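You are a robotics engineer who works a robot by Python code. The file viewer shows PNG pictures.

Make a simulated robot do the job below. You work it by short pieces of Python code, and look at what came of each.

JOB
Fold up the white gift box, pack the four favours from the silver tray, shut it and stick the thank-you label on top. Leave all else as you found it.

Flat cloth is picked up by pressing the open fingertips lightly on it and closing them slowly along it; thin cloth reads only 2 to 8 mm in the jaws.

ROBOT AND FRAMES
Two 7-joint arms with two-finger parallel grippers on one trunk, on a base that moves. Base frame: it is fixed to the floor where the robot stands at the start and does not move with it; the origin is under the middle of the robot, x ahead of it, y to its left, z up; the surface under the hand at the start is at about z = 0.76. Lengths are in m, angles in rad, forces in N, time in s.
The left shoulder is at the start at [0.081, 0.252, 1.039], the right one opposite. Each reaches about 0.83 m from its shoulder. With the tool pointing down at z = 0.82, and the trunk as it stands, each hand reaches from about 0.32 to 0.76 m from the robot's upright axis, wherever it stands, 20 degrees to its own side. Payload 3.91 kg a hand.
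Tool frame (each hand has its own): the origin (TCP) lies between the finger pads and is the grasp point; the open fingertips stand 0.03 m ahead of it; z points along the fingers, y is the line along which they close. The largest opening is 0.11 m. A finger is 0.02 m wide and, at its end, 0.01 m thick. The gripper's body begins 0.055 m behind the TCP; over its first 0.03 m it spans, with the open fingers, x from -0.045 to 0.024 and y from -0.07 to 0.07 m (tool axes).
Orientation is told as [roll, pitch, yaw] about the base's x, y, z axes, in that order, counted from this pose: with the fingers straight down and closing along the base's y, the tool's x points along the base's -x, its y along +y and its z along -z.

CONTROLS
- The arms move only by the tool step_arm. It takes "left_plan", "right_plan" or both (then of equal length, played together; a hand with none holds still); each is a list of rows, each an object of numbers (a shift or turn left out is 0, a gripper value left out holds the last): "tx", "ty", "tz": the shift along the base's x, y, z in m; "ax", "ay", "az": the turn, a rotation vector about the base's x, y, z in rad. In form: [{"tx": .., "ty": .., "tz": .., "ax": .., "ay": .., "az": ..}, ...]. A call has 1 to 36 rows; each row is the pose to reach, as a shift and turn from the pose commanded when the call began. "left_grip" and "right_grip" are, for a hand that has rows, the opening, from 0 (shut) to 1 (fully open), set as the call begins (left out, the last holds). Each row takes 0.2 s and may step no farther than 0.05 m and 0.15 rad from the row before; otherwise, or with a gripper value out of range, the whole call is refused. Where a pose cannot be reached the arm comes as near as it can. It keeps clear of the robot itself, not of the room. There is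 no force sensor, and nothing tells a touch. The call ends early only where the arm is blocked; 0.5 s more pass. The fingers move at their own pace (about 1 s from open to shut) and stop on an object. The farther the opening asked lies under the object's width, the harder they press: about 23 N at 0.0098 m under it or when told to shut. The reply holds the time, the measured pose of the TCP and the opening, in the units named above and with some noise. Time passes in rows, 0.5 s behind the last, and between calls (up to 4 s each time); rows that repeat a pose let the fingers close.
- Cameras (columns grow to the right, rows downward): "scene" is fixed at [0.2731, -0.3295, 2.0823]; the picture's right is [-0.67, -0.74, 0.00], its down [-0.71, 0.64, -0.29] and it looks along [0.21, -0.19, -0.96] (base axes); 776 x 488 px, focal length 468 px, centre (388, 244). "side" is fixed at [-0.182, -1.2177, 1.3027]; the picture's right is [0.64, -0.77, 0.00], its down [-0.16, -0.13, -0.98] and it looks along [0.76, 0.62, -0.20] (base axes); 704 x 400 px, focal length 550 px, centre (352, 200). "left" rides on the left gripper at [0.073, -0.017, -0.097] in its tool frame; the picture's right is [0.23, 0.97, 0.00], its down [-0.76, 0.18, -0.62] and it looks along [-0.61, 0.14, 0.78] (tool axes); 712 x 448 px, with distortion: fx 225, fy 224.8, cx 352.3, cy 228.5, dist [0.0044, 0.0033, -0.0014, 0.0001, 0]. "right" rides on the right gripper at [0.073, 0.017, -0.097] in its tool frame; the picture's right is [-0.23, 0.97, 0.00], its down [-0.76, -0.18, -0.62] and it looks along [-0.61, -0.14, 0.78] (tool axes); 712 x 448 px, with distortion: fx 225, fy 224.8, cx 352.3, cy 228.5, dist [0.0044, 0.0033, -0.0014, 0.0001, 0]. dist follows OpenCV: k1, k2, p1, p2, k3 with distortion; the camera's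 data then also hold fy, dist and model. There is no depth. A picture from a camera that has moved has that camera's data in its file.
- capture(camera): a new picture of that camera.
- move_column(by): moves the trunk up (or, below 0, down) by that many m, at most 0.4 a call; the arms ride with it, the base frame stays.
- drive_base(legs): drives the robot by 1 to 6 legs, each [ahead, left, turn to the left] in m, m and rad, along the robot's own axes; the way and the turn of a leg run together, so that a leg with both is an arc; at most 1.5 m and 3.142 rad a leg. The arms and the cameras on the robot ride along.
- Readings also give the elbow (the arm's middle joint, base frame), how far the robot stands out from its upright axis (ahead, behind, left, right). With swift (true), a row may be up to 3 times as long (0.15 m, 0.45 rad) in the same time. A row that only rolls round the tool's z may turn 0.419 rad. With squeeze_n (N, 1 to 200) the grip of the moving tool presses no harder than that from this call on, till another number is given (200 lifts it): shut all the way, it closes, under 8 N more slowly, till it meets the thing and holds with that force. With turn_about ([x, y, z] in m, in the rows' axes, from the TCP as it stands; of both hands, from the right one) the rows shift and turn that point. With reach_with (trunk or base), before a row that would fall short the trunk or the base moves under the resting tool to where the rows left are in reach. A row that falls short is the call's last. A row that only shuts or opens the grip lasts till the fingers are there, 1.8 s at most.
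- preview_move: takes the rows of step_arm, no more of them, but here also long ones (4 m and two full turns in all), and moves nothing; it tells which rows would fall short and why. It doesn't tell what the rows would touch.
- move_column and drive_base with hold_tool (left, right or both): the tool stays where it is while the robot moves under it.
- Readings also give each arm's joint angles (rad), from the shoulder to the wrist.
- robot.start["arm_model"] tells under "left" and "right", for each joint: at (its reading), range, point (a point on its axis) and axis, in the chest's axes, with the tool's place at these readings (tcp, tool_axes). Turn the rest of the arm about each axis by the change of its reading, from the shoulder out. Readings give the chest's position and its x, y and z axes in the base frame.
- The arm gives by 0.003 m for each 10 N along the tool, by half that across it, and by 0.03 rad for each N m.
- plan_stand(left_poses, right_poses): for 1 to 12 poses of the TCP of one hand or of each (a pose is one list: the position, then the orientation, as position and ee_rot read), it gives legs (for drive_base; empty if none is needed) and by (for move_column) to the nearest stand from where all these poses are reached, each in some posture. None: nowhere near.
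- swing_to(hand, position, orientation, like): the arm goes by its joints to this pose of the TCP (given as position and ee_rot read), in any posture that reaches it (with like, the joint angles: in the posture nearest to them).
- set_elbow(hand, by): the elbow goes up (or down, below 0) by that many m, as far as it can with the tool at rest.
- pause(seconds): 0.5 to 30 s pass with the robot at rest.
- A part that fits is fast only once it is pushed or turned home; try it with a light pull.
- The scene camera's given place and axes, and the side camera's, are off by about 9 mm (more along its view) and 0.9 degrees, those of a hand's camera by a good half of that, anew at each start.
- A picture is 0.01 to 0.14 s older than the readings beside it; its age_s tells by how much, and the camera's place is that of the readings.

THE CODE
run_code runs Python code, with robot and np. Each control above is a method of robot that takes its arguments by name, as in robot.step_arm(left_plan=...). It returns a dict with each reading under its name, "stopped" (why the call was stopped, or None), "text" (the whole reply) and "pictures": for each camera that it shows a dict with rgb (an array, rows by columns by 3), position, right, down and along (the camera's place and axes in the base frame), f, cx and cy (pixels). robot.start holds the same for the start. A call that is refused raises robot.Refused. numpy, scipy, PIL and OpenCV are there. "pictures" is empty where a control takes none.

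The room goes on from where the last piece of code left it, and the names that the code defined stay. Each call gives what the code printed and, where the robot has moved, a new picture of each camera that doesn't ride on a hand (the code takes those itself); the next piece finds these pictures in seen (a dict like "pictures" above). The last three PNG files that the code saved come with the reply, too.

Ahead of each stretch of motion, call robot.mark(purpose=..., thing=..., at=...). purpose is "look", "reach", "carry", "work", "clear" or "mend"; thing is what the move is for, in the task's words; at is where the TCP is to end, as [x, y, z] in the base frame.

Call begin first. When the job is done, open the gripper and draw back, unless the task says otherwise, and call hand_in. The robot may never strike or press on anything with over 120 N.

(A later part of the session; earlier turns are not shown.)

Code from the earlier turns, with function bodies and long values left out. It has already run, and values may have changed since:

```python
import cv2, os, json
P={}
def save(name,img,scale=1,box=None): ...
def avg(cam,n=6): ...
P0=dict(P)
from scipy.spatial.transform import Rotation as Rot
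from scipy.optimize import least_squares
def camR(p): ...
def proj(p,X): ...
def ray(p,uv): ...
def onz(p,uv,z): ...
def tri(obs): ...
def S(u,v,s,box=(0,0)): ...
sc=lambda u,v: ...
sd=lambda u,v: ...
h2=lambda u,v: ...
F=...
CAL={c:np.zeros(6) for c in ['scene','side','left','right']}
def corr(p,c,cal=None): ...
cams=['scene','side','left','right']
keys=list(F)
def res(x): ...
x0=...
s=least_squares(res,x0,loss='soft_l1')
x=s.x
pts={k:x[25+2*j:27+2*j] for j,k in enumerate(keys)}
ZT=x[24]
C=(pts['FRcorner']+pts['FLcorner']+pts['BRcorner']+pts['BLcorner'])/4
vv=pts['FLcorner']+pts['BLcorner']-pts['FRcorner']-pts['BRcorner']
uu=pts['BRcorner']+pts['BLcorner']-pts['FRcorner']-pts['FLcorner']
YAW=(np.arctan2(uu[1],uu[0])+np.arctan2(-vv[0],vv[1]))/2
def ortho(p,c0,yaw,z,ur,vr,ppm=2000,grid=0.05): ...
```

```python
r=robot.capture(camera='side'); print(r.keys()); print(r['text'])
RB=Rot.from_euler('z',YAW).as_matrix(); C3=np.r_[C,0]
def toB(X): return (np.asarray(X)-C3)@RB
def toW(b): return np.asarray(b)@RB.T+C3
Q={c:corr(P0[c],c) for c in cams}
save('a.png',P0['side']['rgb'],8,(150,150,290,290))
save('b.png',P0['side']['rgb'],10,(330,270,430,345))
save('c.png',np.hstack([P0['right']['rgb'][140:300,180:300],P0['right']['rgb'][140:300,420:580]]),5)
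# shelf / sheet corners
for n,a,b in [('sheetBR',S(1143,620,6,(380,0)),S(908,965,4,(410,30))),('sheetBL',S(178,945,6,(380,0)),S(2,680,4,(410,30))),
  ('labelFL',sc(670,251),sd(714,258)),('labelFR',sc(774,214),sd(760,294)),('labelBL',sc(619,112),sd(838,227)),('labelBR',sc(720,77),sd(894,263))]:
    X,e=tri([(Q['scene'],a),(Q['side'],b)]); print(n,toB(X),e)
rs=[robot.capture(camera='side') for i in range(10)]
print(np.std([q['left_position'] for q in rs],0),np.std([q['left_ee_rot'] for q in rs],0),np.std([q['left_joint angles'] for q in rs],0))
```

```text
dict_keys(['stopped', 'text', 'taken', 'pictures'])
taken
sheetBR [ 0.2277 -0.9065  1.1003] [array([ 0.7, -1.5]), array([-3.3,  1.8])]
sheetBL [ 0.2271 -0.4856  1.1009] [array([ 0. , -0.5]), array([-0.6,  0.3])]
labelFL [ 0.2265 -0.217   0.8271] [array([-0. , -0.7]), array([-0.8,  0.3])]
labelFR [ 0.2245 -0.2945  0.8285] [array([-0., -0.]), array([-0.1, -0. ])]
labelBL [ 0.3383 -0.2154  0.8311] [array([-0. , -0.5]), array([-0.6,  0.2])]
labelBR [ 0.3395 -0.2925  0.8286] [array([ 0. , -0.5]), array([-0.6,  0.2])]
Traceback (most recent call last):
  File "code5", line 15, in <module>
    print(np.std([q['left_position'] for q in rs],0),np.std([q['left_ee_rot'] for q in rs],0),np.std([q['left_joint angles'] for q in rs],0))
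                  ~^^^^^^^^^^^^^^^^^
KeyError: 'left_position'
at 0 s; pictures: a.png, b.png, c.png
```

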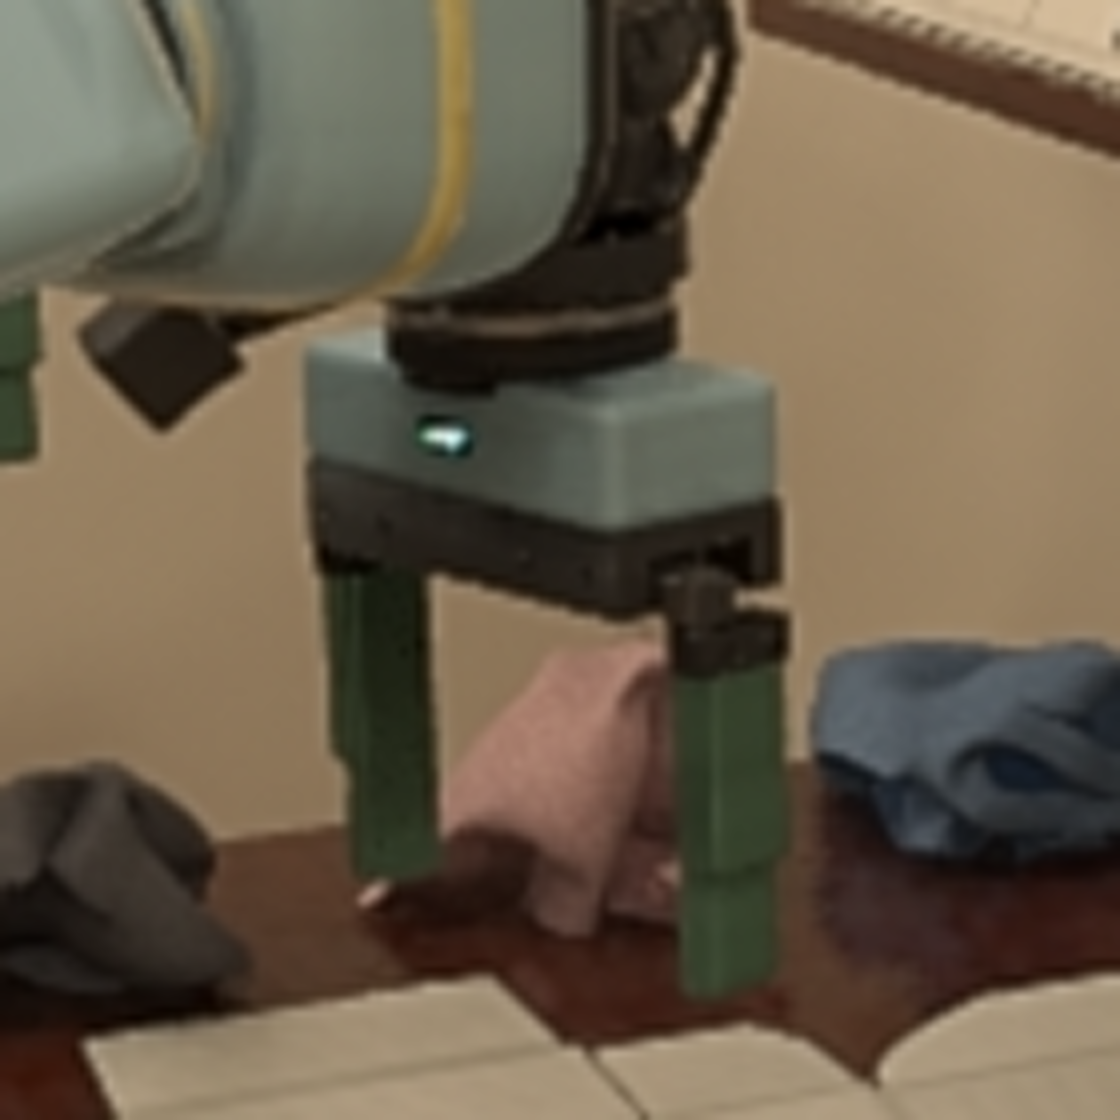

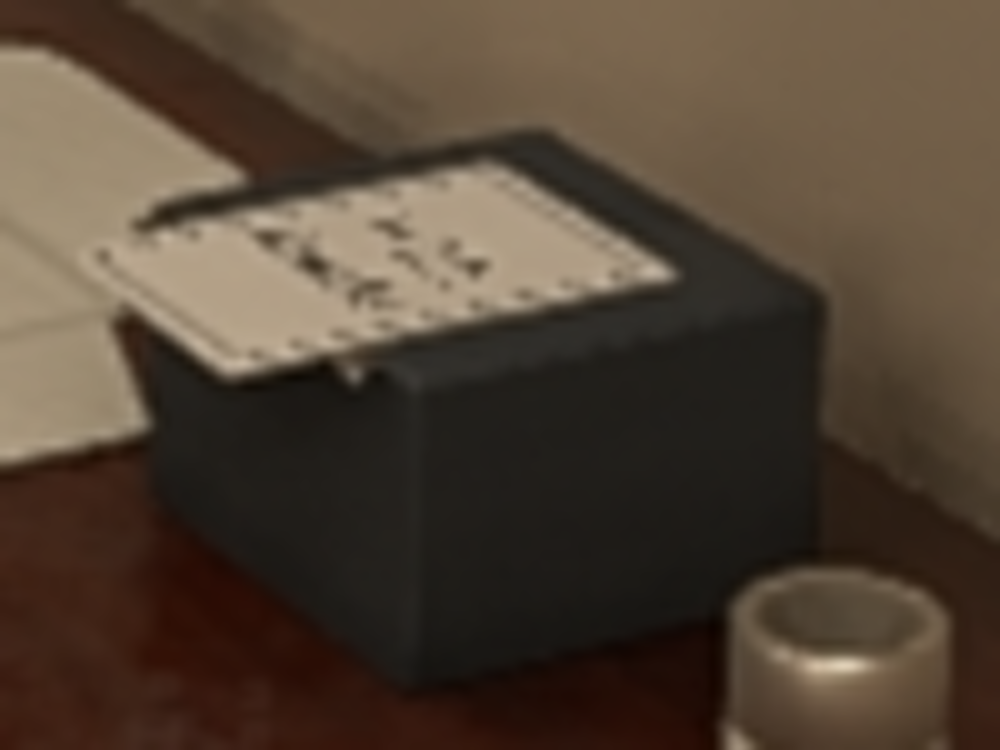

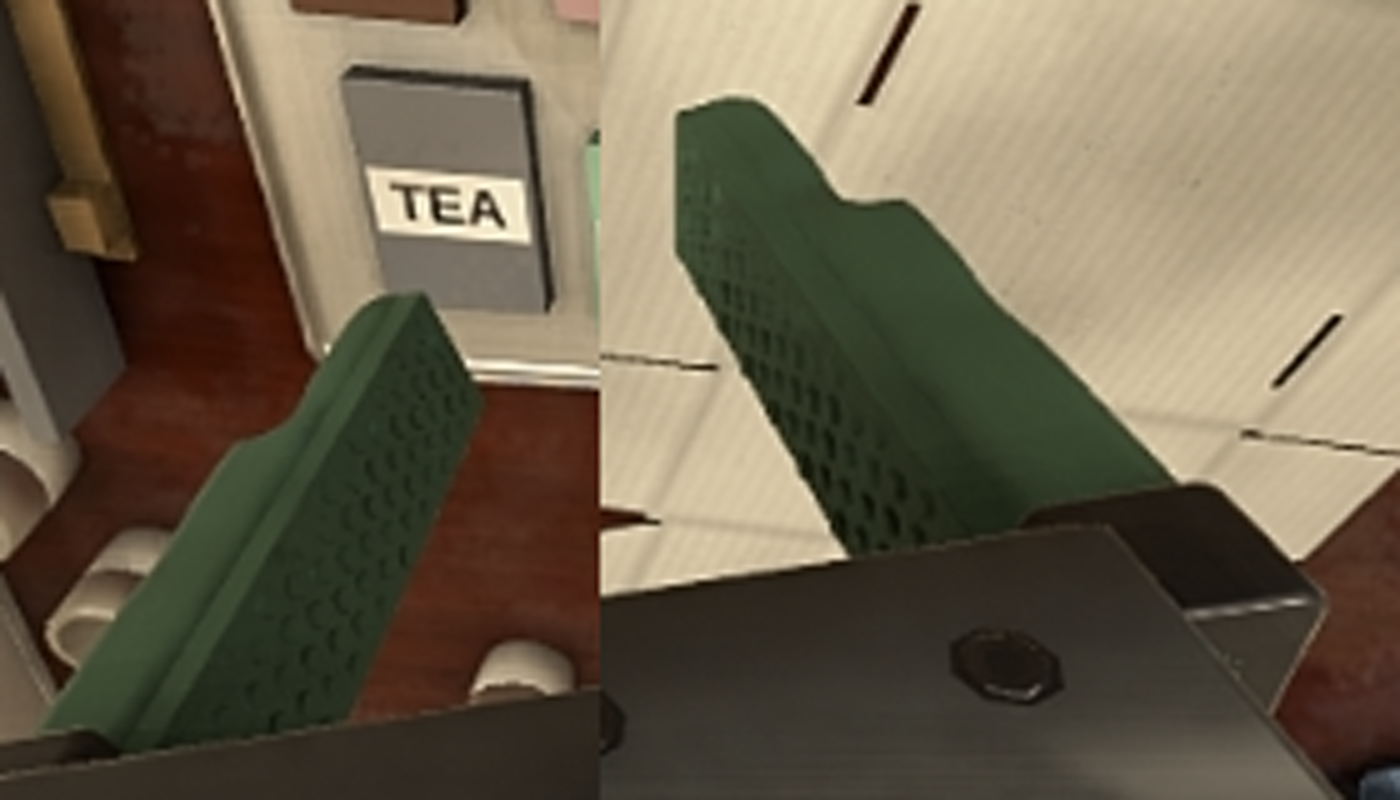

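```python
im=P0['scene']['rgb'].copy(); im=cv2.resize(im,None,fx=2,fy=2,interpolation=cv2.INTER_CUBIC)
a=np.linspace(-2,2,80)
for rad,z,col in [(0.2,0.15,(255,0,0)),(0.25,0.15,(0,255,0)),(0.3,0.15,(0,0,255)),(0.35,0.15,(255,0,255))]:
    uv=proj(Q['scene'],np.c_[rad*np.cos(a),rad*np.sin(a),np.full(80,z)])*2
    cv2.polylines(im,[uv.astype(np.int32)],False,col,1)
save('a.png',im,1.5,(300,600,1200,976))
for key in ['grip','g','gripper']:
    try:
        r=robot.preview_move(left_plan=[{'tz':-0.01,key:0.5}]); print(key,r)
    except Exception as e: print(key,'ERR',e)
print([m for m in dir(robot) if not m.startswith('_')])
def pose6(b,yaw): return list(toW(b))+[0,0,YAW+yaw]
print(robot.plan_stand(left_poses=[pose6([0,0.07,0.79],0),pose6([0.11,0.12,0.79],0)],right_poses=[pose6([-0.1,-0.04,0.79],1.57),pose6([0.11,-0.12,0.79],0),pose6([0.06,-0.42,0.79],0)]))
print(robot.plan_stand(left_poses=[pose6([0,0.07,0.79],0)],right_poses=[pose6([-0.1,-0.04,0.79],1.57),pose6([0.24,-0.12,0.79],0)]))
```

```text
grip ERR a row must be an object with the names that the interface gives
g ERR a row must be an object with the names that the interface gives
gripper ERR a row must be an object with the names that the interface gives
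['Refused', 'start']
{'stopped': None, 'text': 'legs: [[0.15, 0.0, 0.0], [0.0, 0.0, -0.262]]\nby: -0.1', 'legs': [[0.15, 0.0, 0.0], [0.0, 0.0, -0.262]], 'by': -0.1, 'pictures': {}}
{'stopped': None, 'text': 'legs: [[0.15, 0.0, 0.0]]\nby: 0.0', 'legs': [[0.15, 0.0, 0.0]], 'by': 0.0, 'pictures': {}}
at 0 s; pictures: scene, side, a.png
```

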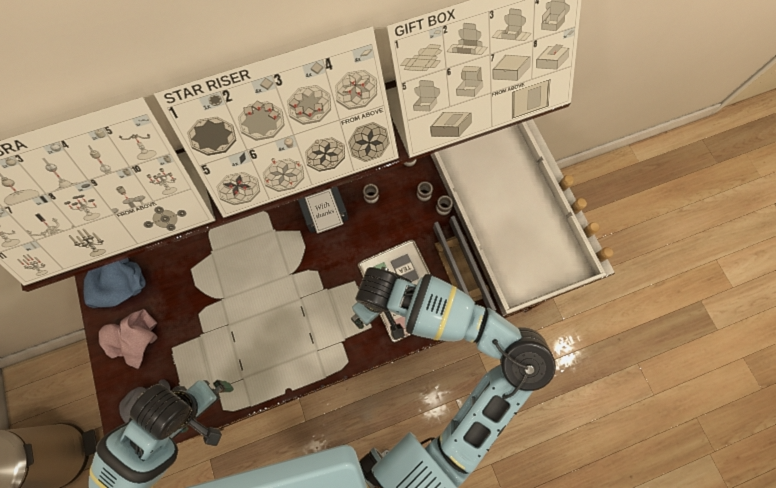

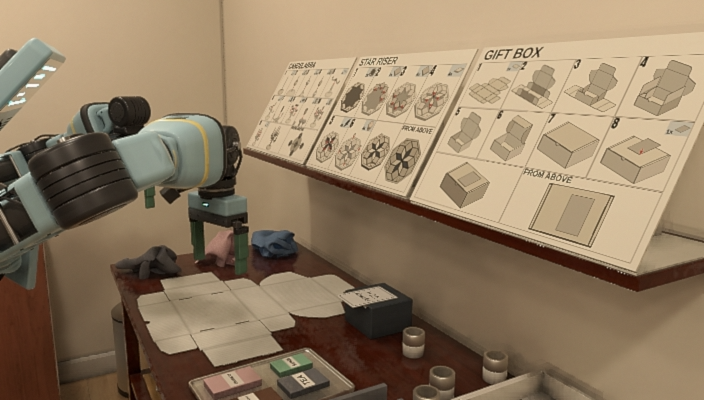

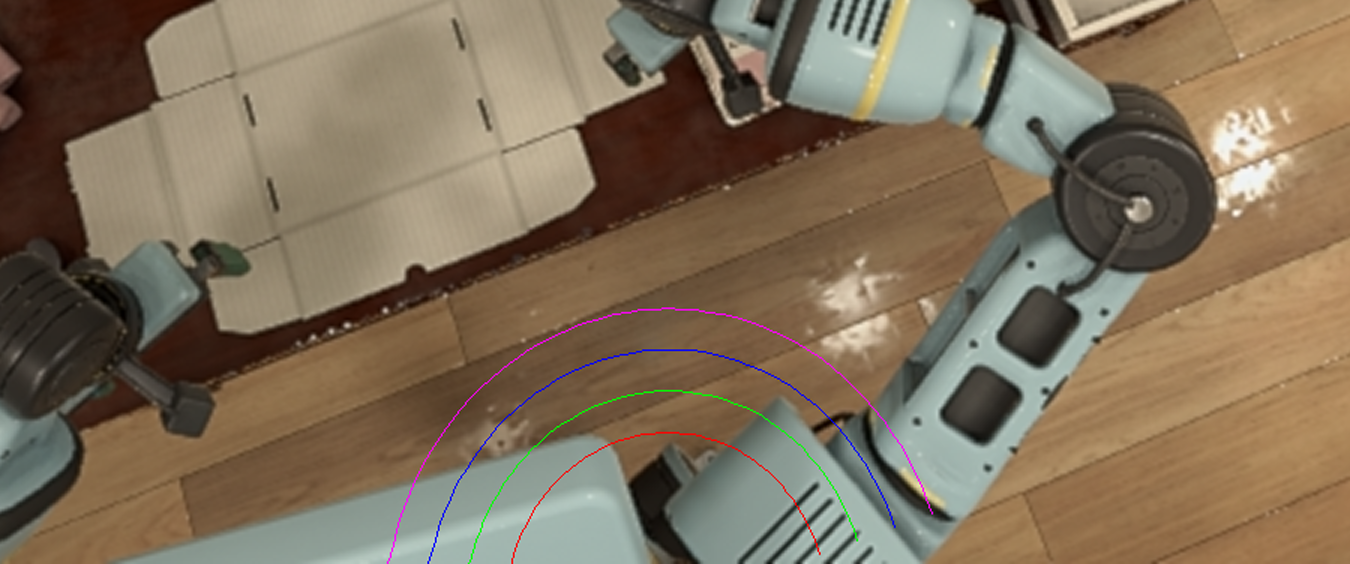

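```python
robot.mark(purpose='reach',thing='white gift box',at=[0.56,-0.16,1.043])
r=robot.drive_base(legs=[[0.086,0.040,-0.378]])
print(r['text']); last=r
for c in cams: P[c]=avg(c,4)
P1=dict(P)
save('l.png',P['left']['rgb'],2);save('r.png',P['right']['rgb'],2)
```

```text
t: 1.9
left_position: [0.5574, -0.1663, 1.0423]
left_ee_rot: [0.001, -0.001, -0.384]
left_gripper_width: 0.1097
left_joint angles: [2.316, 0.112, -1.178, 1.393, 1.665, -1.998, 1.333]
left_elbow: [0.5682, 0.1133, 1.1007]
right_position: [0.3201, -0.5294, 1.0052]
right_ee_rot: [-0.001, 0.0, -0.384]
right_gripper_width: 0.1099
right_joint angles: [0.403, 2.011, 0.375, 1.941, 2.033, -1.564, 0.492]
right_elbow: [0.012, -0.5359, 1.1836]
trunk travel left (down, up): [-0.3, 0.214]
robot x, y, heading: [0.0903, 0.0255, -0.384]
stands out: [0.549, 0.315, 0.334, 0.627]
chest position: [0.1509, -0.0007, 1.05]
chest axes: [[0.7721, -0.3116, -0.5538], [0.3743, 0.9273, 0.0001], [0.5135, -0.2074, 0.8326]]
at 2 s; pictures: scene, side, l.png, r.png
```

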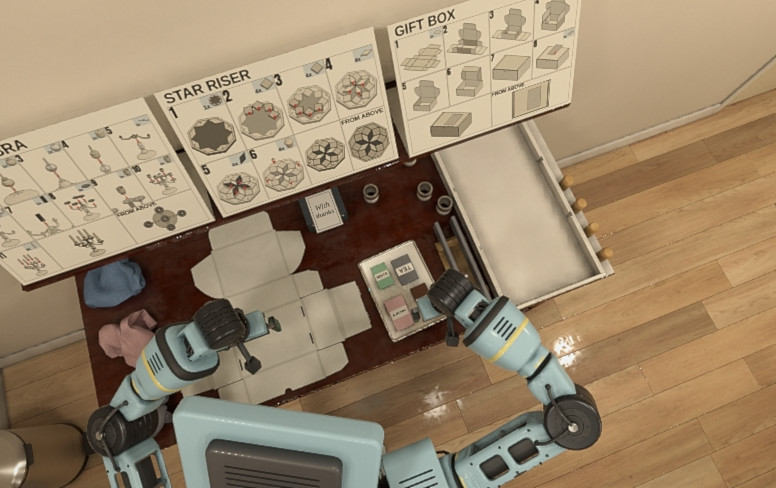

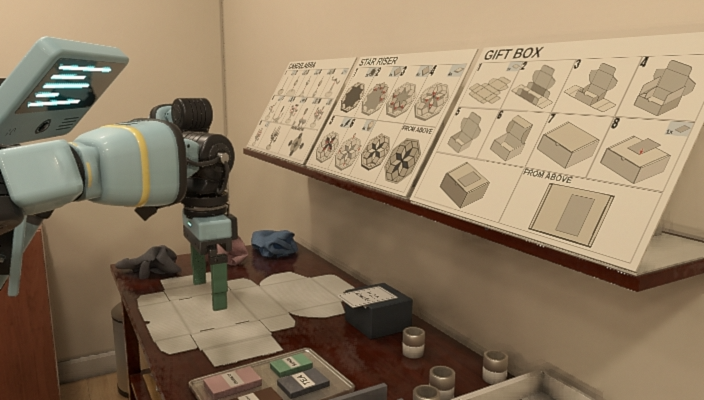

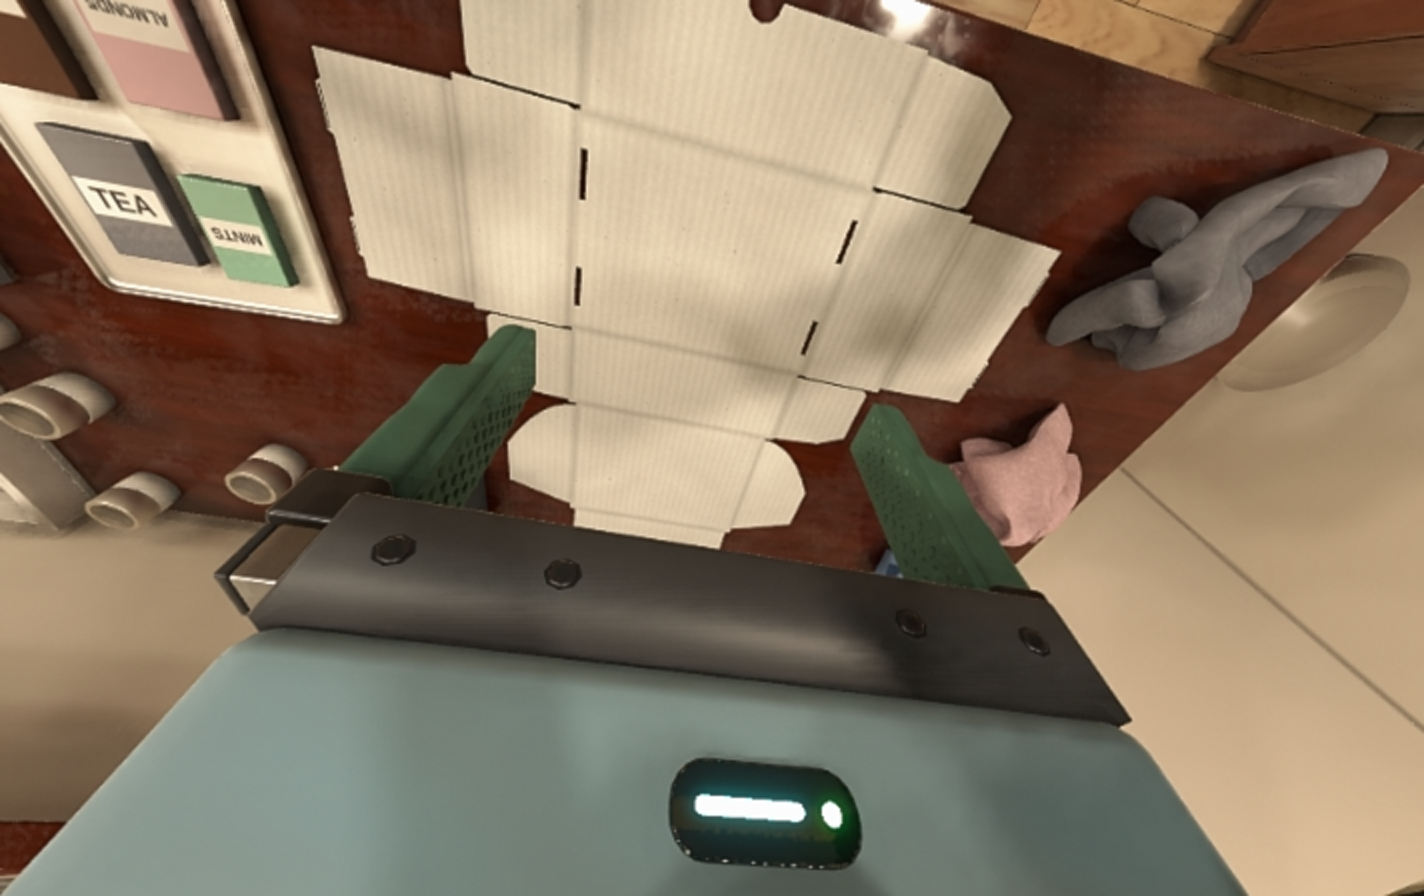

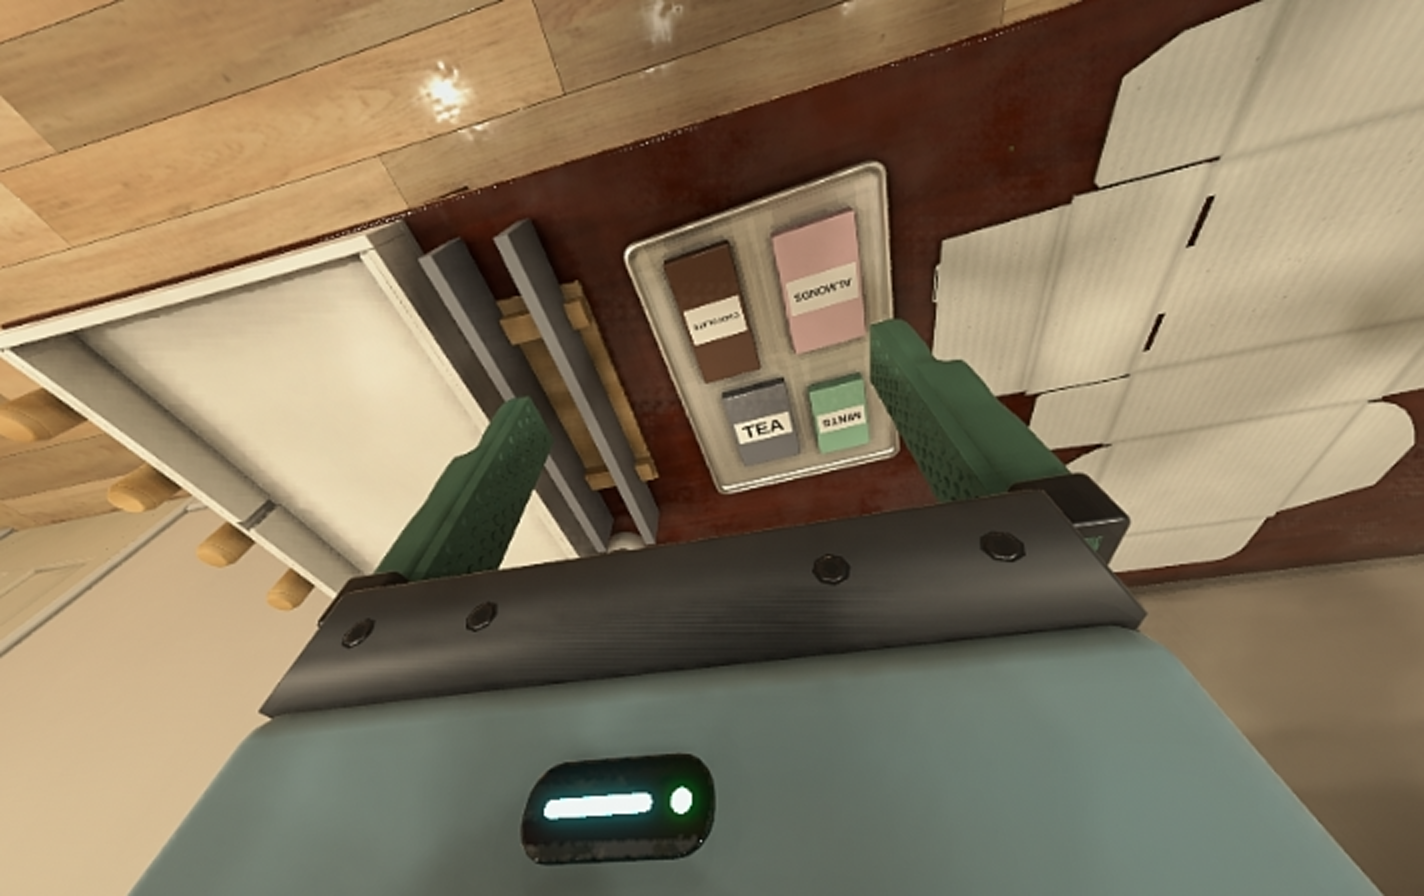

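```python
R0=np.diag([-1.,1,-1])
def e2R(e): return Rot.from_euler('xyz',e).as_matrix()@R0
def R2e(R): return Rot.from_matrix(R@R0).as_euler('xyz')
for h in ['left','right']:
    ps=[robot.capture(camera=h)['pictures'][h] for i in range(8)]
    print(h,np.std([p['position'] for p in ps],0)*1000,np.std([p['along'] for p in ps],0)*1000)
    for rr,pp in [(robot.start,P0[h]),(last,ps[0])]:
        R=e2R(rr[h+'_ee_rot']); print('  ',R.T@(pp['position']-rr[h+'_position']),(R.T@camR(pp).T).T.ravel())
print(type(last['left_position']),last['left_position'])
# finger tips in the hand pictures
for h in ['left','right']:
    R=e2R(last[h+'_ee_rot']); p=np.array(last[h+'_position'])
    for sy in (-1,1):
        print(h,[proj(P1[h],p+R@np.array([sx*0.01,sy*0.055,0.03]))[0]*2+.5 for sx in (1,-1)])
```

```text
left [0. 0. 0.] [0. 0. 0.]
   [ 0.0728 -0.0174 -0.0977] [ 0.2265  0.9741 -0.0028 -0.7633  0.1758 -0.6216 -0.6049  0.143   0.7834]
   [ 0.0736 -0.0172 -0.0988] [ 0.2295  0.9733 -0.0003 -0.7625  0.1796 -0.6216 -0.6049  0.1428  0.7833]
right [0. 0. 0.] [0. 0. 0.]
   [ 0.0751  0.0158 -0.0969] [-0.2291  0.9734  0.0016 -0.7614 -0.1783 -0.6233 -0.6065 -0.144   0.7819]
   [ 0.0731  0.0159 -0.0977] [-0.2266  0.974  -0.0021 -0.7604 -0.1783 -0.6243 -0.6085 -0.1399  0.7811]
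<class 'list'> [0.5574, -0.1663, 1.0423]
left [array([531.94  , 328.3927]), array([532.2295, 386.1906])]
left [array([872.5013, 401.4647]), array([847.1109, 448.1202])]
right [array([537.7947, 399.3214]), array([563.3189, 446.4869])]
right [array([882.3187, 325.8734]), array([881.4114, 384.3114])]
at 2 s; pictures: none, as the robot has not moved
```

```python
MOUNT={}
for h,sg in [('left',-1),('right',1)]:
    al=np.array([-0.6065,-sg*0.1425,0.7822]); al/=np.linalg.norm(al)
    rt=np.array([al[1],-al[0],0]); rt/=np.linalg.norm(rt); dn=np.cross(al,rt)
    MOUNT[h]=(np.array([0.0733,sg*0.0171,-0.0975]),np.array([rt,dn,al]))
    print(MOUNT[h])
def tool_from_cam(p,h):
    t,M=MOUNT[h]; R=camR(p).T@M; U,_,Vt=np.linalg.svd(R); R=U@Vt
    return np.array(p['position'])-R@t,R
DIM=dict(fe=155.,ee=178.,ie=270.,ia=74.,ib=71.,fl=167.,tk=93.,sv=102.,su=41.)
def segs(D):
    L=[]
    for s in (1,-1):
        L+=[((-D['fe'],s*20),(-D['fe'],s*100),(-1,0)),((-86,s*D['ee']),(-132,s*D['ee']),(0,s)),((86,s*D['ee']),(132,s*D['ee']),(0,s)),
            ((-20,s*D['ie']),(20,s*D['ie']),(0,s)),((D['ia'],s*196),(D['ib'],s*265),(1,0)),((-D['ia'],s*196),(-D['ib'],s*265),(-1,0)),
            ((226,s*D['fl']),(268,s*D['fl']),(0,s)),((312,s*D['tk']),(352,s*D['tk']),(0,s))]
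    return L
from scipy.ndimage import map_coordinates, gaussian_filter1d
def flat2W(uv,pose):
    uv=np.atleast_2d(uv)/1000.; c,s=np.cos(pose[2]),np.sin(pose[2])
    return np.c_[pose[0]+c*uv[:,0]-s*uv[:,1],pose[1]+s*uv[:,0]+c*uv[:,1],np.full(len(uv),pose[3])]
def isred(c): return c[0]>1.35*c[1] and c[1]<110
def find_edges(p,pose,D,rng=5,only=None):
    g=p['rgb'].astype(float); G=g[...,1]; H,W=G.shape; out=[]
    for i,(a,b,n) in enumerate(segs(D)):
        if only is not None and i not in only: continue
        a,b,n=map(np.array,(a,b,n))
        for f in np.linspace(0,1,7):
            m=a+(b-a)*f; q=proj(p,flat2W([m,m+(b-a)*.01,m+n],pose))
            if not(10<q[0,0]<W-10 and 10<q[0,1]<H-10): continue
            t=q[1]-q[0]; t/=np.linalg.norm(t); nn=np.array([-t[1],t[0]]); nn*=np.sign(nn@(q[2]-q[0]))
            ss=np.arange(-rng-3,rng+3.01,.25); xy=q[0]+ss[:,None]*nn
            pr=map_coordinates(G,[xy[:,1],xy[:,0]],order=1); d=-np.gradient(gaussian_filter1d(pr,2)); k=12+np.argmax(d[12:-12])
            hi,lo=pr[k-11],pr[k+11]
            co=[map_coordinates(g[...,j],[[xy[k+11,1]],[xy[k+11,0]]],order=1)[0] for j in range(3)]
            if hi<125 or hi-lo<70 or not isred(co): continue
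            w=np.clip(d[k-8:k+9],0,None); s0=(ss[k-8:k+9]*w).sum()/w.sum()
            out.append((i,f,q[0]+s0*nn,nn))
    return out
def find_slots(p,pose,D):
    G=p['rgb'][...,1].astype(float); out=[]
    for su in(1,-1):
        for sv in (1,-1):
            U,V=np.meshgrid(su*D['su']+np.arange(-24,24.1,.5),sv*D['sv']+np.arange(-9,9.1,.5))
            q=proj(p,flat2W(np.c_[U.ravel(),V.ravel()],pose))
            if q.min()<3 or q[:,0].max()>G.shape[1]-3 or q[:,1].max()>G.shape[0]-3: continue
            val=map_coordinates(G,[q[:,1],q[:,0]],order=1); V2=val.reshape(U.shape)
            bg=np.median(val); bd=np.r_[V2[0],V2[-1],V2[:,0],V2[:,-1]]
            if bd.min()<0.72*bg or bg<110: continue
            w=np.clip(0.8*bg-val,0,None)
            if w.sum()<500: continue
            m=np.array([(U.ravel()*w).sum(),(V.ravel()*w).sum()])/w.sum()
            out.append((su,sv,proj(p,flat2W(m,pose))[0]))
    return out
TIPS={'left':[((0.01,-0.055,0.03),h2(535,330)),((-0.01,-0.055,0.03),h2(535,388)),((0.01,0.055,0.03),h2(874,406)),((-0.01,0.055,0.03),h2(851,450))],
      'right':[((0.01,-0.055,0.03),S(424,293,5,(180,140))),((-0.01,-0.055,0.03),S(484,402,5,(180,140))),((0.01,0.055,0.03),S(77,115,5,(420,140))),((-0.01,0.055,0.03),S(76,252,5,(420,140)))]}
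VIEWS=[(c,P0[c]) for c in cams]+[(c,P1[c]) for c in ['left','right']]
POSE=np.array([C[0],C[1],YAW,ZT])
def bundle(iters=2):
    global POSE,DIM,VC
    dk=list(DIM); nv=len(VIEWS)
    if 'VC' not in globals(): VC=[]
    VC=VC+[np.zeros(6)]*(nv-len(VC))
    for it in range(iters):
        cp=[corr(corr(p,c),'x',{'x':VC[j]}) for j,(c,p) in enumerate(VIEWS)]
        E=[find_edges(p,POSE,DIM) for p in cp]; SL=[find_slots(p,POSE,DIM) for p in cp]
        def res(x):
            cal={c:x[6*i:6*i+6] for i,c in enumerate(cams)}; pose=x[24:28]; D=dict(zip(dk,x[28:28+len(dk)]*1000)); vc=x[28+len(dk):].reshape(nv,6); r=[]; SG=segs(D)
            for j,(c,p) in enumerate(VIEWS):
                q=corr(corr(p,c,cal),'x',{'x':vc[j]})
                if E[j]:
                    m=np.array([np.array(SG[i][0])*(1-f)+np.array(SG[i][1])*f for i,f,_,_ in E[j]])
                    r+=list(((proj(q,flat2W(m,pose))-np.array([e[2] for e in E[j]]))*np.array([e[3] for e in E[j]])).sum(1)/0.6)
                for su,sv,uv in SL[j]: r+=list((proj(q,flat2W([su*D['su'],sv*D['sv']],pose))[0]-uv)/0.4)
                r+=list(vc[j]/(np.array([.0007]*3+[.0015]*3) if c in MOUNT else 1e-5))
            for c in cams:
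                s=1 if c in('scene','side') else .55
                r+=list(cal[c][:3]/(np.array([.005,.005,.008])*s))+list(cal[c][3:]/(0.009*s))
            for h in TIPS:
                t,M=MOUNT[h]; p=dict(P0[h]); p['position']=t; p['right'],p['down'],p['along']=M
                for X,uv in TIPS[h]: r+=list((proj(corr(p,h,cal),X)[0]-uv)/0.8)
            return np.array(r)
        x0=np.r_[np.concatenate([CAL[c] for c in cams]),POSE,np.array([DIM[k] for k in dk])/1000,np.concatenate(VC)]
        s=least_squares(res,x0,loss='soft_l1',x_scale=1e-3); x=s.x
        for i,c in enumerate(cams): CAL[c]=x[6*i:6*i+6]
        POSE=x[24:28]; DIM=dict(zip(dk,x[28:28+len(dk)]*1000)); VC=list(x[28+len(dk):].reshape(nv,6))
    cov=np.linalg.inv(s.jac.T@s.jac)
    print('n',[len(e) for e in E],[len(e) for e in SL],'rms',np.sqrt(np.mean(s.fun**2)),'tips',s.fun[-16:])
    print('POSE',POSE,'+-',np.sqrt(np.diag(cov))[24:28]); print({k:round(v,1) for k,v in DIM.items()})
    for c in cams: print(c,CAL[c])
bundle(3)
```

```text
(array([ 0.0733, -0.0171, -0.0975]), array([[ 0.2287,  0.9735,  0.    ],
       [-0.7615,  0.1789, -0.623 ],
       [-0.6065,  0.1425,  0.7822]]))
(array([ 0.0733,  0.0171, -0.0975]), array([[-0.2287,  0.9735,  0.    ],
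       [-0.7615, -0.1789, -0.623 ],
       [-0.6065, -0.1425,  0.7822]]))
n [94, 104, 69, 80, 87, 37] [4, 4, 4, 3, 4, 2] rms 0.40813553693735855 tips [ 0.1127  0.2722  0.1322 -0.1418  0.5862 -1.1273 -1.106   0.2752 -0.6039 -0.4949  0.7879  1.5715 -0.0882 -1.0362  0.1518  1.1529]
POSE [ 0.5869 -0.1705 -0.3729  0.7587] +- [0.001  0.0007 0.0021 0.0012]
{'fe': np.float64(155.1), 'ee': np.float64(178.2), 'ie': np.float64(270.2), 'ia': np.float64(74.2), 'ib': np.float64(71.5), 'fl': np.float64(167.0), 'tk': np.float64(93.3), 'sv': np.float64(102.1), 'su': np.float64(40.5)}
scene [ 0.0002 -0.0005 -0.0008  0.0008  0.0044  0.0034]
side [ 0.0023 -0.0009  0.0136  0.0066 -0.0098  0.0103]
left [-0.0003 -0.0008 -0.0015  0.0025  0.0023  0.0045]
right [ 0.0032  0.     -0.0007  0.011   0.0024  0.0045]
at 2 s; pictures: none, as the robot has not moved
```

```python
from scipy.spatial.transform import Slerp
from scipy.interpolate import PchipInterpolator
YAW=POSE[2]; ZT=0.757; RB=Rot.from_euler('z',YAW).as_matrix(); C3=np.array([POSE[0],POSE[1],ZT])
A=lambda *a:np.array(a,float); rad=np.radians; deg=np.degrees
def Rx(d): return Rot.from_euler('x',d,degrees=True).as_matrix()
def Ry(d): return Rot.from_euler('y',d,degrees=True).as_matrix()
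def Rz(d): return Rot.from_euler('z',d,degrees=True).as_matrix()
def ori(yaw=0,fwd=0,left=0):
    # fingers point forward (+u) by fwd, to the left (+v) by left
    return Ry(-fwd)@Rx(left)@Rz(yaw)@R0
# poses: (p in mm, table frame; R table frame)
def at(pt,R,tp=(0,0,30)): return (np.array(pt,float)-R@np.array(tp,float),R)
def W2T(p,R): return (toB(p)*1000,RB.T@R)
def meas(r,h): return W2T(A(*r[h+'_position']),e2R(r[h+'_ee_rot']))
def meanpose(L): return (np.mean([a[0] for a in L],0),Rot.from_matrix([a[1] for a in L]).mean().as_matrix())
CMD={h:meanpose([meas(last,h),W2T(*tool_from_cam(P1[h],h))]) for h in MOUNT}
GRIP={'left':110.,'right':110.}
def ang(Ra,Rb): return Rot.from_matrix(Ra@Rb.T).magnitude()
def spline(ps,v=38.,w=0.125,n=None,ease=True):
    d=[max(np.linalg.norm(b[0]-a[0])/v,ang(a[1],b[1])/w,1e-3) for a,b in zip(ps,ps[1:])]
    t=np.r_[0,np.cumsum(d)]; fp=PchipInterpolator(t,[p[0] for p in ps]); fr=Slerp(t,Rot.from_matrix([p[1] for p in ps]))
    N=n or max(1,int(np.ceil(t[-1]+(1.5 if ease else 0))))
    while True:
        wt=np.ones(N)
        if ease and N>=4: wt[0]=.55; wt[-1]=.35; wt[-2]=.75
        tt=np.clip(np.cumsum(wt)/wt.sum()*t[-1],0,t[-1])
        out=[(fp(x),fr(x).as_matrix()) for x in tt]
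        if n or all(np.linalg.norm(a[0]-b[0])<49 and ang(a[1],b[1])<0.147 for a,b in zip([ps[0]]+out,out)): return out
        N+=1
def both(pl,pr,**k):
    n=max(len(spline(pl,**k)),len(spline(pr,**k))); return spline(pl,n=n,**k),spline(pr,n=n,**k)
def rows(h,path):
    p0,Rc=CMD[h]; out=[]
    for p,R in path:
        t=RB@(p-p0)/1000; a=RB@Rot.from_matrix(R@Rc.T).as_rotvec()
        out.append(dict(zip(['tx','ty','tz','ax','ay','az'],map(float,np.r_[t,a]))))
    return out
def plans(L,R):
    n=max(len(L or []),len(R or [])); k={}
    if L: k['left_plan']=rows('left',L+[L[-1]]*(n-len(L)))
    if R: k['right_plan']=rows('right',R+[R[-1]]*(n-len(R)))
    return k
def prev(L=None,R=None):
    r=robot.preview_move(**plans(L,R)); print('preview:',r['text']); return r
LOG=[]
def report(r):
    for h in MOUNT:
        P[h]=robot.capture(camera=h)['pictures'][h]
        m=meanpose([meas(r,h),W2T(*tool_from_cam(P[h],h))]); MEAS[h]=m
        tip=lambda q:q[0]+q[1]@A(0,0,30)
        print(h[0],'tip',np.round(tip(m),1),'err',np.round(m[0]-CMD[h][0],1),'rot',np.round(deg(Rot.from_matrix(m[1]@CMD[h][1].T).as_rotvec()),2),'w',round(r[h+'_gripper_width']*1000,1),'q',r[h+'_joint angles'])
    LOG.append((r['t'],dict(CMD),dict(MEAS)))
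MEAS={}
def go(L=None,R=None,lg=None,rg=None,**kw):
    global last
    k=plans(L,R)
    if lg is not None: k['left_grip']=lg/110.; GRIP['left']=lg
    if rg is not None: k['right_grip']=rg/110.; GRIP['right']=rg
    r=robot.step_arm(**k,**kw); last=r
    if L: CMD['left']=L[-1]
    if R: CMD['right']=R[-1]
    print('t',r['t'],'stopped',r['stopped'],'chest',r['chest position'])
    extra=[l for l in r['text'].split('\n') if not l.startswith(('t:','left_','right_','trunk travel','robot x','stands out','chest '))]
    if extra: print(extra)
    report(r); return r
def mark(purpose,thing,pose): robot.mark(purpose=purpose,thing=thing,at=[float(x) for x in toW(pose[0]/1000)])
# articulated blank
PAN={}
def addp(n,par,pt,ax,poly): PAN[n]=(par,A(*pt,0),A(*ax,0),np.array([(a,b,0) for a,b in poly],float))
addp('base',None,(0,0),(1,0),[(-76.5,-108.5),(76.5,-108.5),(76.5,108.5),(-76.5,108.5)])
addp('front','base',(-76.5,0),(0,1),[(-76.5,-105),(-155,-105),(-155,105),(-76.5,105)])
addp('back','base',(76.5,0),(0,-1),[(76.5,-105),(155,-105),(155,105),(76.5,105)])
addp('lid','back',(155,0),(0,-1),[(155,-97),(305,-97),(305,97),(155,97)])
addp('tuck','lid',(305,0),(0,-1),[(305,-93),(360,-93),(370,-88),(373,-80),(373,80),(370,88),(360,93),(305,93)])
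for s,k in((1,'L'),(-1,'R')):
    f=lambda L:[(a,s*b) for a,b in L]
    addp('eF'+k,'front',(0,s*105),(s,0),f([(-80,105),(-80,178),(-138,178),(-150,153),(-153,105)]))
    addp('eB'+k,'back',(0,s*105),(s,0),f([(80,105),(80,178),(138,178),(150,153),(153,105)]))
    addp('flap'+k,'lid',(0,s*97),(s,0),f([(157,97),(160,112),(168,127),(182,142),(200,156),(220,167),(273,167),(297,97)]))
    addp('out'+k,'base',(0,s*108.5),(s,0),f([(-78,108.5),(-78,187.5),(78,187.5),(78,108.5)]))
    addp('sp'+k,'out'+k,(0,s*187.5),(s,0),f([(-74.5,187.5),(-74.5,194),(74.5,194),(74.5,187.5)]))
    addp('in'+k,'sp'+k,(0,s*194),(s,0),f([(-74.3,194),(-71.4,270),(71.4,270),(74.3,194)]))
ST={k:0. for k in PAN}; ST.update(du=0.,dv=0.,dyaw=0.,dh=1.)
def PT(n,st):
    par,pt,ax,_=PAN[n]
    if par is None: return Rz(st['dyaw']),A(st['du'],st['dv'],st['dh'])
    Rp,tp=PT(par,st); R=Rot.from_rotvec(ax*rad(st[n])).as_matrix(); return Rp@R,Rp@(pt-R@pt)+tp
def pp(n,uvw,st=None,**k):
    st={**(st or ST),**k}; R,t=PT(n,st); return np.asarray(uvw,float)@R.T+t
def cam(c): return corr(P[c],c)
def pj(c,X): return proj(cam(c) if isinstance(c,str) else c,toW(np.atleast_2d(X)/1000))
def view(c,scale=2,box=None,model=True,st=None,pts=(),new=True,flip=False):
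    if new: P[c]=avg(c,3)
    im=P[c]['rgb']; b=box or (0,0,im.shape[1],im.shape[0])
    im=cv2.resize(im[b[1]:b[3],b[0]:b[2]],None,fx=scale,fy=scale,interpolation=cv2.INTER_CUBIC).copy()
    T=lambda X:(pj(c,X)-b[:2]+.5)*scale-.5
    if model:
        for n in (PAN if model is True else model):
            X=pp(n,PAN[n][3],st)
            for a,e in zip(X,np.roll(X,-1,0)):
                for q in T(np.linspace(a,e,max(2,int(np.linalg.norm(a-e)/4)))):
                    if np.abs(q).max()<5000: cv2.circle(im,(int(round(q[0])),int(round(q[1]))),1,(0,90,255),-1)
    for X in pts:
        q=T(X)[0]
        if np.abs(q).max()<5000: cv2.drawMarker(im,(int(round(q[0])),int(round(q[1]))),(255,0,255),cv2.MARKER_CROSS,10,1)
    return im[::-1,::-1] if flip else im
from matplotlib.path import Path as MPath
```

```text
Traceback (most recent call last):
  File "code10", line 108, in <module>
    from matplotlib.path import Path as MPath
ModuleNotFoundError: No module named 'matplotlib'
at 2 s; pictures: none, as the robot has not moved
```

```python
PPTS={}
for n,(par,pt,ax,poly) in PAN.items():
    lo,hi=poly.min(0),poly.max(0); ct=poly[:,:2].astype(np.float32)
    g=[(a,b,0) for a in np.arange(lo[0],hi[0],4) for b in np.arange(lo[1],hi[1],4) if cv2.pointPolygonTest(ct,(float(a),float(b)),False)>=0]
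    for a,e in zip(poly,np.roll(poly,-1,0)): g+=list(np.linspace(a,e,max(2,int(np.linalg.norm(a-e)/2))))
    PPTS[n]=np.array(g,float)
def hboxes(h,w):
    y=w/2; cy=17 if h=='right' else -17; B={}
    for s,k in((1,'+'),(-1,'-')):
        B['tip'+k]=((-10,min(s*y,s*(y+10)),2),(10,max(s*y,s*(y+10)),30))
        B['fin'+k]=((-12,min(s*y,s*(y+16)),-60),(12,max(s*y,s*(y+16)),2))
    B['body']=((-45,-62,-110),(24,62,-55)); B['cam']=((58,cy-20,-128),(100,cy+20,-86)); B['neck']=((-40,-40,-150),(40,40,-110)); B['wrist']=((-52,-52,-240),(52,52,-150))
    return B
def sdbox(X,lo,hi):
    d=np.maximum(A(*lo)-X,X-A(*hi)); return np.linalg.norm(np.maximum(d,0),axis=1)+np.minimum(d.max(1),0)
def boxpts(lo,hi,st=8):
    ax=[np.linspace(a,b,max(2,int((b-a)/st)+1)) for a,b in zip(lo,hi)]; G=np.stack(np.meshgrid(*ax),-1).reshape(-1,3); return G[sdbox(G,lo,hi)>-1e-6]
def clear(h,path,w,sts=None,lim=8,other=None,skip=()):
    res={}
    for i,(p,R) in enumerate(path):
        st=(sts[i] if isinstance(sts,list) else sts) or ST; B=hboxes(h,w)
        ob={n:pp(n,PPTS[n],st) for n in PAN if n not in skip}
        if other is not None:
            o=other[0][i] if isinstance(other[0],list) else other[0]
            for k,b in hboxes('left' if h=='right' else 'right',other[1]).items(): ob['O'+k]=boxpts(*b)@o[1].T+o[0]
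        for k,b in B.items():
            for n,X in ob.items():
                d=sdbox((X-p)@R,*b).min()
                if d<lim and d<res.get((k,n),(99,))[0]: res[(k,n)]=(round(float(d),1),i)
            d=(boxpts(*b,200)@R.T+p)[:,2].min()
            if d<lim and d<res.get((k,'table'),(99,))[0]: res[(k,'table')]=(round(float(d),1),i)
    print('clear',h,res); return res
print(CMD)
# left: hold the base; right: pad at the front wall's edge
RL=ori(-90,0,-15); Lhold=at((30,45,3),RL)
RR=ori(90,2,0); TP=(0,55,30)
Redge=at((-159,-40,1),RR,TP)
Lpre=(Lhold[0]+A(0,8,45),RL); Rpre=(Redge[0]+A(0,0,45),RR)
pl,pr=both([CMD['left'],Lpre],[CMD['right'],(Rpre[0]+A(0,-70,60),ori(70,1,0)),Rpre])
print(len(pl)); prev(pl,pr); clear('right',pr,110,other=(pl,110),lim=30)
```

```text
{'left': (array([-29.2929,  -6.8148, 285.8758]), array([[-0.9999,  0.0107,  0.0001],
       [ 0.0107,  0.9999,  0.0009],
       [-0.0001,  0.0009, -1.    ]])), 'right': (array([-117.5482, -431.8531,  248.374 ]), array([[-0.9999,  0.01  ,  0.0011],
       [ 0.01  ,  0.9999, -0.0002],
       [-0.0011, -0.0002, -1.    ]]))}
15
preview: right hand would fall short: row 12, 13, 14, 15 (row 12: joint 2 at its end (1 is at the shoulder); short by 0.028 m and 0.105 rad; another posture of the arm reaches the last pose; with reach_with the robot looks for a place from which the rows are in reach)
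clear right {('body', 'Obody'): (29.7, 14)}
at 2 s; pictures: scene, side
```

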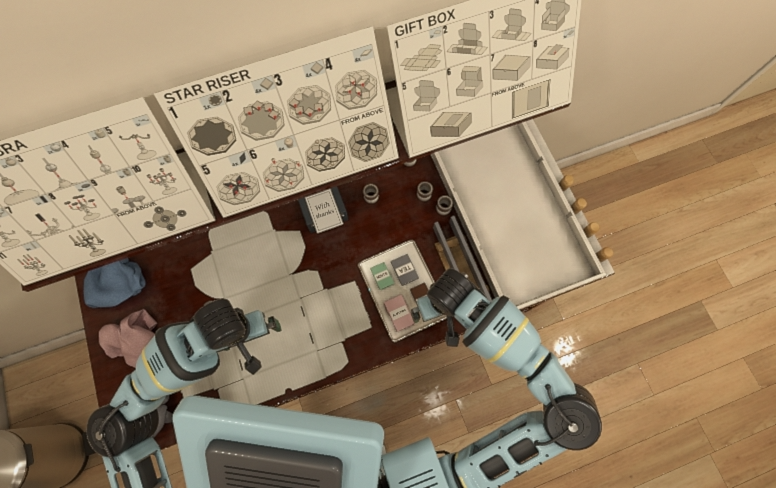

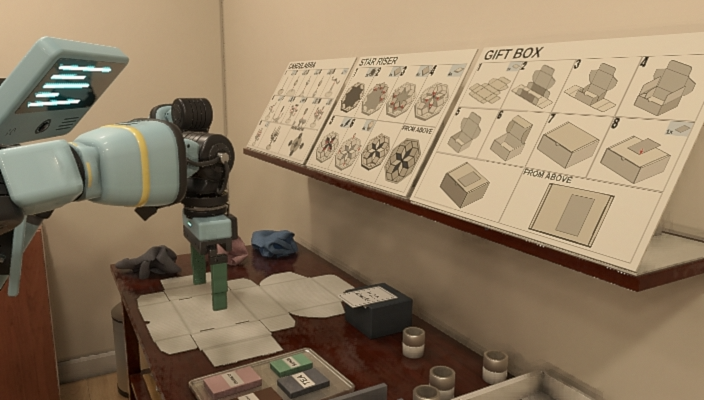

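```python
AM=robot.start['arm_model']
def chest(r=None):
    r=r or last; return A(*r['chest position']),np.array(r['chest axes']).T
def fk(h,q,ch=None,full=False):
    m=AM[h]; cp,cR=ch or chest(); R=np.eye(3); t=np.zeros(3); pts=[];axs=[]
    for i in range(7):
        a=A(*m['axis'][i]); a/=np.linalg.norm(a); p=A(*m['point'][i]); pts.append(R@p+t); axs.append(R@a)
        Ri=Rot.from_rotvec(a*(q[i]-m['at'][i])).as_matrix(); t=R@(p-Ri@p)+t; R=R@Ri
    pose=W2T(cR@(R@A(*m['tcp'])+t)+cp,cR@R@np.array(m['tool_axes']).T)
    if full: return pose,toB(np.array(pts)@cR.T+cp)*1000,np.array(axs)@cR.T@RB
    return pose
for h in MOUNT: print(fk(h,last[h+'_joint angles'])[0],CMD[h][0], np.round(fk(h,last[h+'_joint angles'],full=True)[1]))
def ik(h,pose,q0,it=60,ch=None,wn=0.0,qn=None):
    q=np.array(q0,float); lo,hi=np.array(AM[h]['range']).T
    for k in range(it):
        (p,R),pts,axs=fk(h,q,ch,True); e=np.r_[(pose[0]-p)/1000,0.25*Rot.from_matrix(pose[1]@R.T).as_rotvec()]
        if np.linalg.norm(e)<2e-5: break
        J=np.r_[np.cross(axs,(p-pts)/1000).T,0.25*axs.T]; free=np.ones(7)
        for _ in range(3):
            Jf=J*free; dq=Jf.T@np.linalg.solve(Jf@Jf.T+1e-4*np.eye(6),e)
            bad=((q<=lo+1e-6)&(dq<0))|((q>=hi-1e-6)&(dq>0))
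            if not bad.any(): break
            free[bad]=0
        dq*=min(1,0.3/max(1e-9,np.abs(dq).max())); q=np.clip(q+dq,lo,hi)
    return q,np.linalg.norm(e)
def sols(h,pose,n=40,ch=None):
    lo,hi=np.array(AM[h]['range']).T; out=[]; rng=np.random.default_rng(0)
    for i in range(n):
        q,e=ik(h,pose,rng.uniform(lo,hi),ch=ch)
        if e<1e-4: out.append((round(float(np.minimum(q-lo,hi-q).min()),2),np.round(q,2),np.round(fk(h,q,ch,True)[1][3])))
    return sorted(out,key=lambda a:-a[0])
for s in sols('right',Redge,80)[:14]: print(s)
print()
for s in sols('left',Lhold,60)[:10]: print(s)
```

```text
[-28.9719  -7.4195 286.0471] [-29.2929  -6.8148 285.8758] [[-449.  181.  282.]
 [-449.  251.  282.]
 [-350.  261.  298.]
 [-121.  257.  346.]
 [ -72.  178.  389.]
 [ -29.   -7.  476.]
 [ -29.   -7.  421.]]
[-117.1345 -431.3468  247.3773] [-117.5482 -431.8531  248.374 ] [[-453. -183.  282.]
 [-454. -253.  282.]
 [-447. -343.  324.]
 [-402. -550.  426.]
 [-302. -528.  439.]
 [-117. -431.  437.]
 [-117. -431.  382.]]
(0.56, array([ 2.19,  0.35, -1.79,  1.96,  1.48, -1.37,  0.04]), array([-132., -341.,  285.]))
(0.56, array([ 2.4 ,  0.28, -2.01,  1.96,  1.62, -1.15,  0.04]), array([-134., -322.,  347.]))
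(0.44, array([ 2.5 ,  0.22, -2.12,  1.96,  1.7 , -1.02,  0.03]), array([-138., -305.,  378.]))
(0.36, array([ 1.91,  0.36, -1.49,  1.96,  1.32, -1.65, -0.01]), array([-143., -347.,  205.]))
(0.32, array([ 2.62,  0.14, -2.25,  1.96,  1.81, -0.88, -0.  ]), array([-148., -280.,  413.]))
(0.3, array([ 2.63,  0.13, -2.27,  1.96,  1.83, -0.85, -0.01]), array([-150., -276.,  417.]))
(0.23, array([ 1.78,  0.35, -1.35,  1.96,  1.23, -1.77, -0.05]), array([-152., -341.,  169.]))
(0.13, array([ 2.79, -0.02, -2.44,  1.96,  2.05, -0.64, -0.13]), array([-172., -229.,  459.]))
(0.12, array([ 1.66,  0.31, -1.23,  1.96,  1.15, -1.89, -0.1 ]), array([-164., -331.,  136.]))
(0.04, array([ 1.58,  0.28, -1.14,  1.96,  1.08, -1.97, -0.14]), array([-174., -322.,  114.]))
(0.02, array([ 1.56,  0.27, -1.12,  1.96,  1.06, -1.99, -0.15]), array([-176., -320.,  109.]))
(0.01, array([ 1.56,  0.27, -1.11,  1.96, -2.09,  2.  ,  2.99]), array([-177., -319.,  107.]))
(0.01, array([ 1.55,  0.27, -1.11,  1.96, -2.09,  2.  ,  2.99]), array([-178., -318.,  106.]))
(0.01, array([ 1.56,  0.27, -1.12,  1.96, -2.08,  1.99,  2.99]), array([-176., -319.,  108.]))

(0.64, array([ 1.93,  0.43, -1.44,  1.52,  1.48, -1.37, -0.5 ]), array([-140.,  360.,  214.]))
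(0.57, array([ 2.31,  0.38, -1.99,  1.52,  1.88, -0.99, -0.54]), array([-130.,  345.,  317.]))
(0.52, array([ 1.8 ,  0.4 , -1.25,  1.52,  1.36, -1.49, -0.52]), array([-147.,  353.,  181.]))
(0.4, array([ 1.71,  0.37, -1.12,  1.52, -1.87,  1.58,  2.6 ]), array([-153.,  343.,  156.]))
(0.39, array([ 1.76,  0.39, -1.19,  1.52, -1.82,  1.54,  2.61]), array([-150.,  348.,  168.]))
(0.36, array([ 1.65,  0.34, -1.02,  1.52, -1.94,  1.65,  2.58]), array([-158.,  335.,  139.]))
(0.3, array([ 1.6 ,  0.3 , -0.93,  1.52, -2.01,  1.71,  2.55]), array([-163.,  325.,  124.]))
(0.23, array([ 2.52,  0.24, -2.33,  1.52,  2.25, -0.76, -0.71]), array([-134.,  307.,  379.]))
(0.14, array([ 1.47,  0.19, -0.72,  1.52,  0.93, -1.86, -0.69]), array([-178.,  292.,   90.]))
(0.11, array([ 1.45,  0.16, -0.67,  1.52, -2.26,  1.9 ,  2.43]), array([-182.,  284.,   83.]))
at 2 s; pictures: none, as the robot has not moved
```

```python
Rsw=(Redge[0]+A(0,-60,120),ori(80,2,0))
qs,e=ik('right',Rsw,[2.19,0.45,-1.7,1.96,1.48,-1.45,0.1]); print(qs,e)
q0=A(*last['right_joint angles'])
for f in np.linspace(0,1,11):
    (p,R),pts,_=fk('right',q0+(qs-q0)*f,full=True); print(round(f,1),np.round(p),np.round(R[:,2],2),'wrist',np.round(pts[5]),'elbow',np.round(pts[3]))
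```

```text
[ 2.3357  0.5505 -1.5718  2.0666  1.7131 -1.5775  0.1094] 4.823027340957211e-07
0.0 [-117. -431.  247.] [ 0. -0. -1.] wrist [-117. -431.  437.] elbow [-402. -550.  426.]
0.1 [-132. -455.  223.] [ 0.03  0.1  -0.99] wrist [-137. -475.  412.] elbow [-429. -570.  384.]
0.2 [-137. -455.  193.] [ 0.04  0.22 -0.97] wrist [-145. -496.  378.] elbow [-438. -582.  336.]
0.3 [-131. -433.  163.] [ 0.04  0.33 -0.94] wrist [-139. -495.  342.] elbow [-428. -586.  288.]
0.4 [-118. -392.  142.] [ 0.02  0.41 -0.91] wrist [-121. -471.  314.] elbow [-402. -581.  248.]
0.5 [-102. -338.  131.] [-0.02  0.46 -0.89] wrist [ -99. -426.  299.] elbow [-361. -568.  220.]
0.6 [ -91. -278.  131.] [-0.06  0.47 -0.88] wrist [ -79. -367.  298.] elbow [-313. -547.  210.]
0.7 [ -87. -217.  137.] [-0.1   0.42 -0.9 ] wrist [ -68. -298.  308.] elbow [-263. -519.  217.]
0.8 [ -91. -164.  145.] [-0.1   0.32 -0.94] wrist [ -71. -226.  324.] elbow [-217. -485.  243.]
0.9 [ -99. -124.  150.] [-0.06  0.18 -0.98] wrist [ -87. -158.  337.] elbow [-182. -447.  283.]
1.0 [-105. -100.  153.] [ 0.03  0.   -1.  ] wrist [-112. -100.  343.] elbow [-161. -405.  335.]
at 2 s; pictures: none, as the robot has not moved
```

```python
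Lpre=(Lhold[0]+A(0,8,40),RL)
pl=spline([CMD['left'],Lpre]); r=prev(pl,None)
if 'short' not in r['text'] or 'no row' in r['text'].lower():
    mark('reach','white gift box',Lhold)
    go(pl,None,lg=60)
    P['left']=avg('left',4); VIEWS.append(('left',P['left']))
    save('l.png',view('left',new=False))
```

```text
preview: every row is in reach
t 5.2 stopped None chest [0.1509, -0.0005, 1.0501]
["left joints allow a turn about the tool's z of: [2.443, -3.491]"]
l tip [29.3 52.4 41.9] err [-0.7 -0.7 -1.1] rot [0.18 0.13 0.04] w 59.8 q [1.97, 0.447, -1.382, 1.545, 1.52, -1.443, -0.487]
r tip [-117.7 -431.7  218.5] err [-0.2  0.1  0.2] rot [-0.   -0.01 -0.01] w 109.9 q [0.403, 2.011, 0.375, 1.943, 2.033, -1.564, 0.492]
at 5 s; pictures: scene, side, l.png
```

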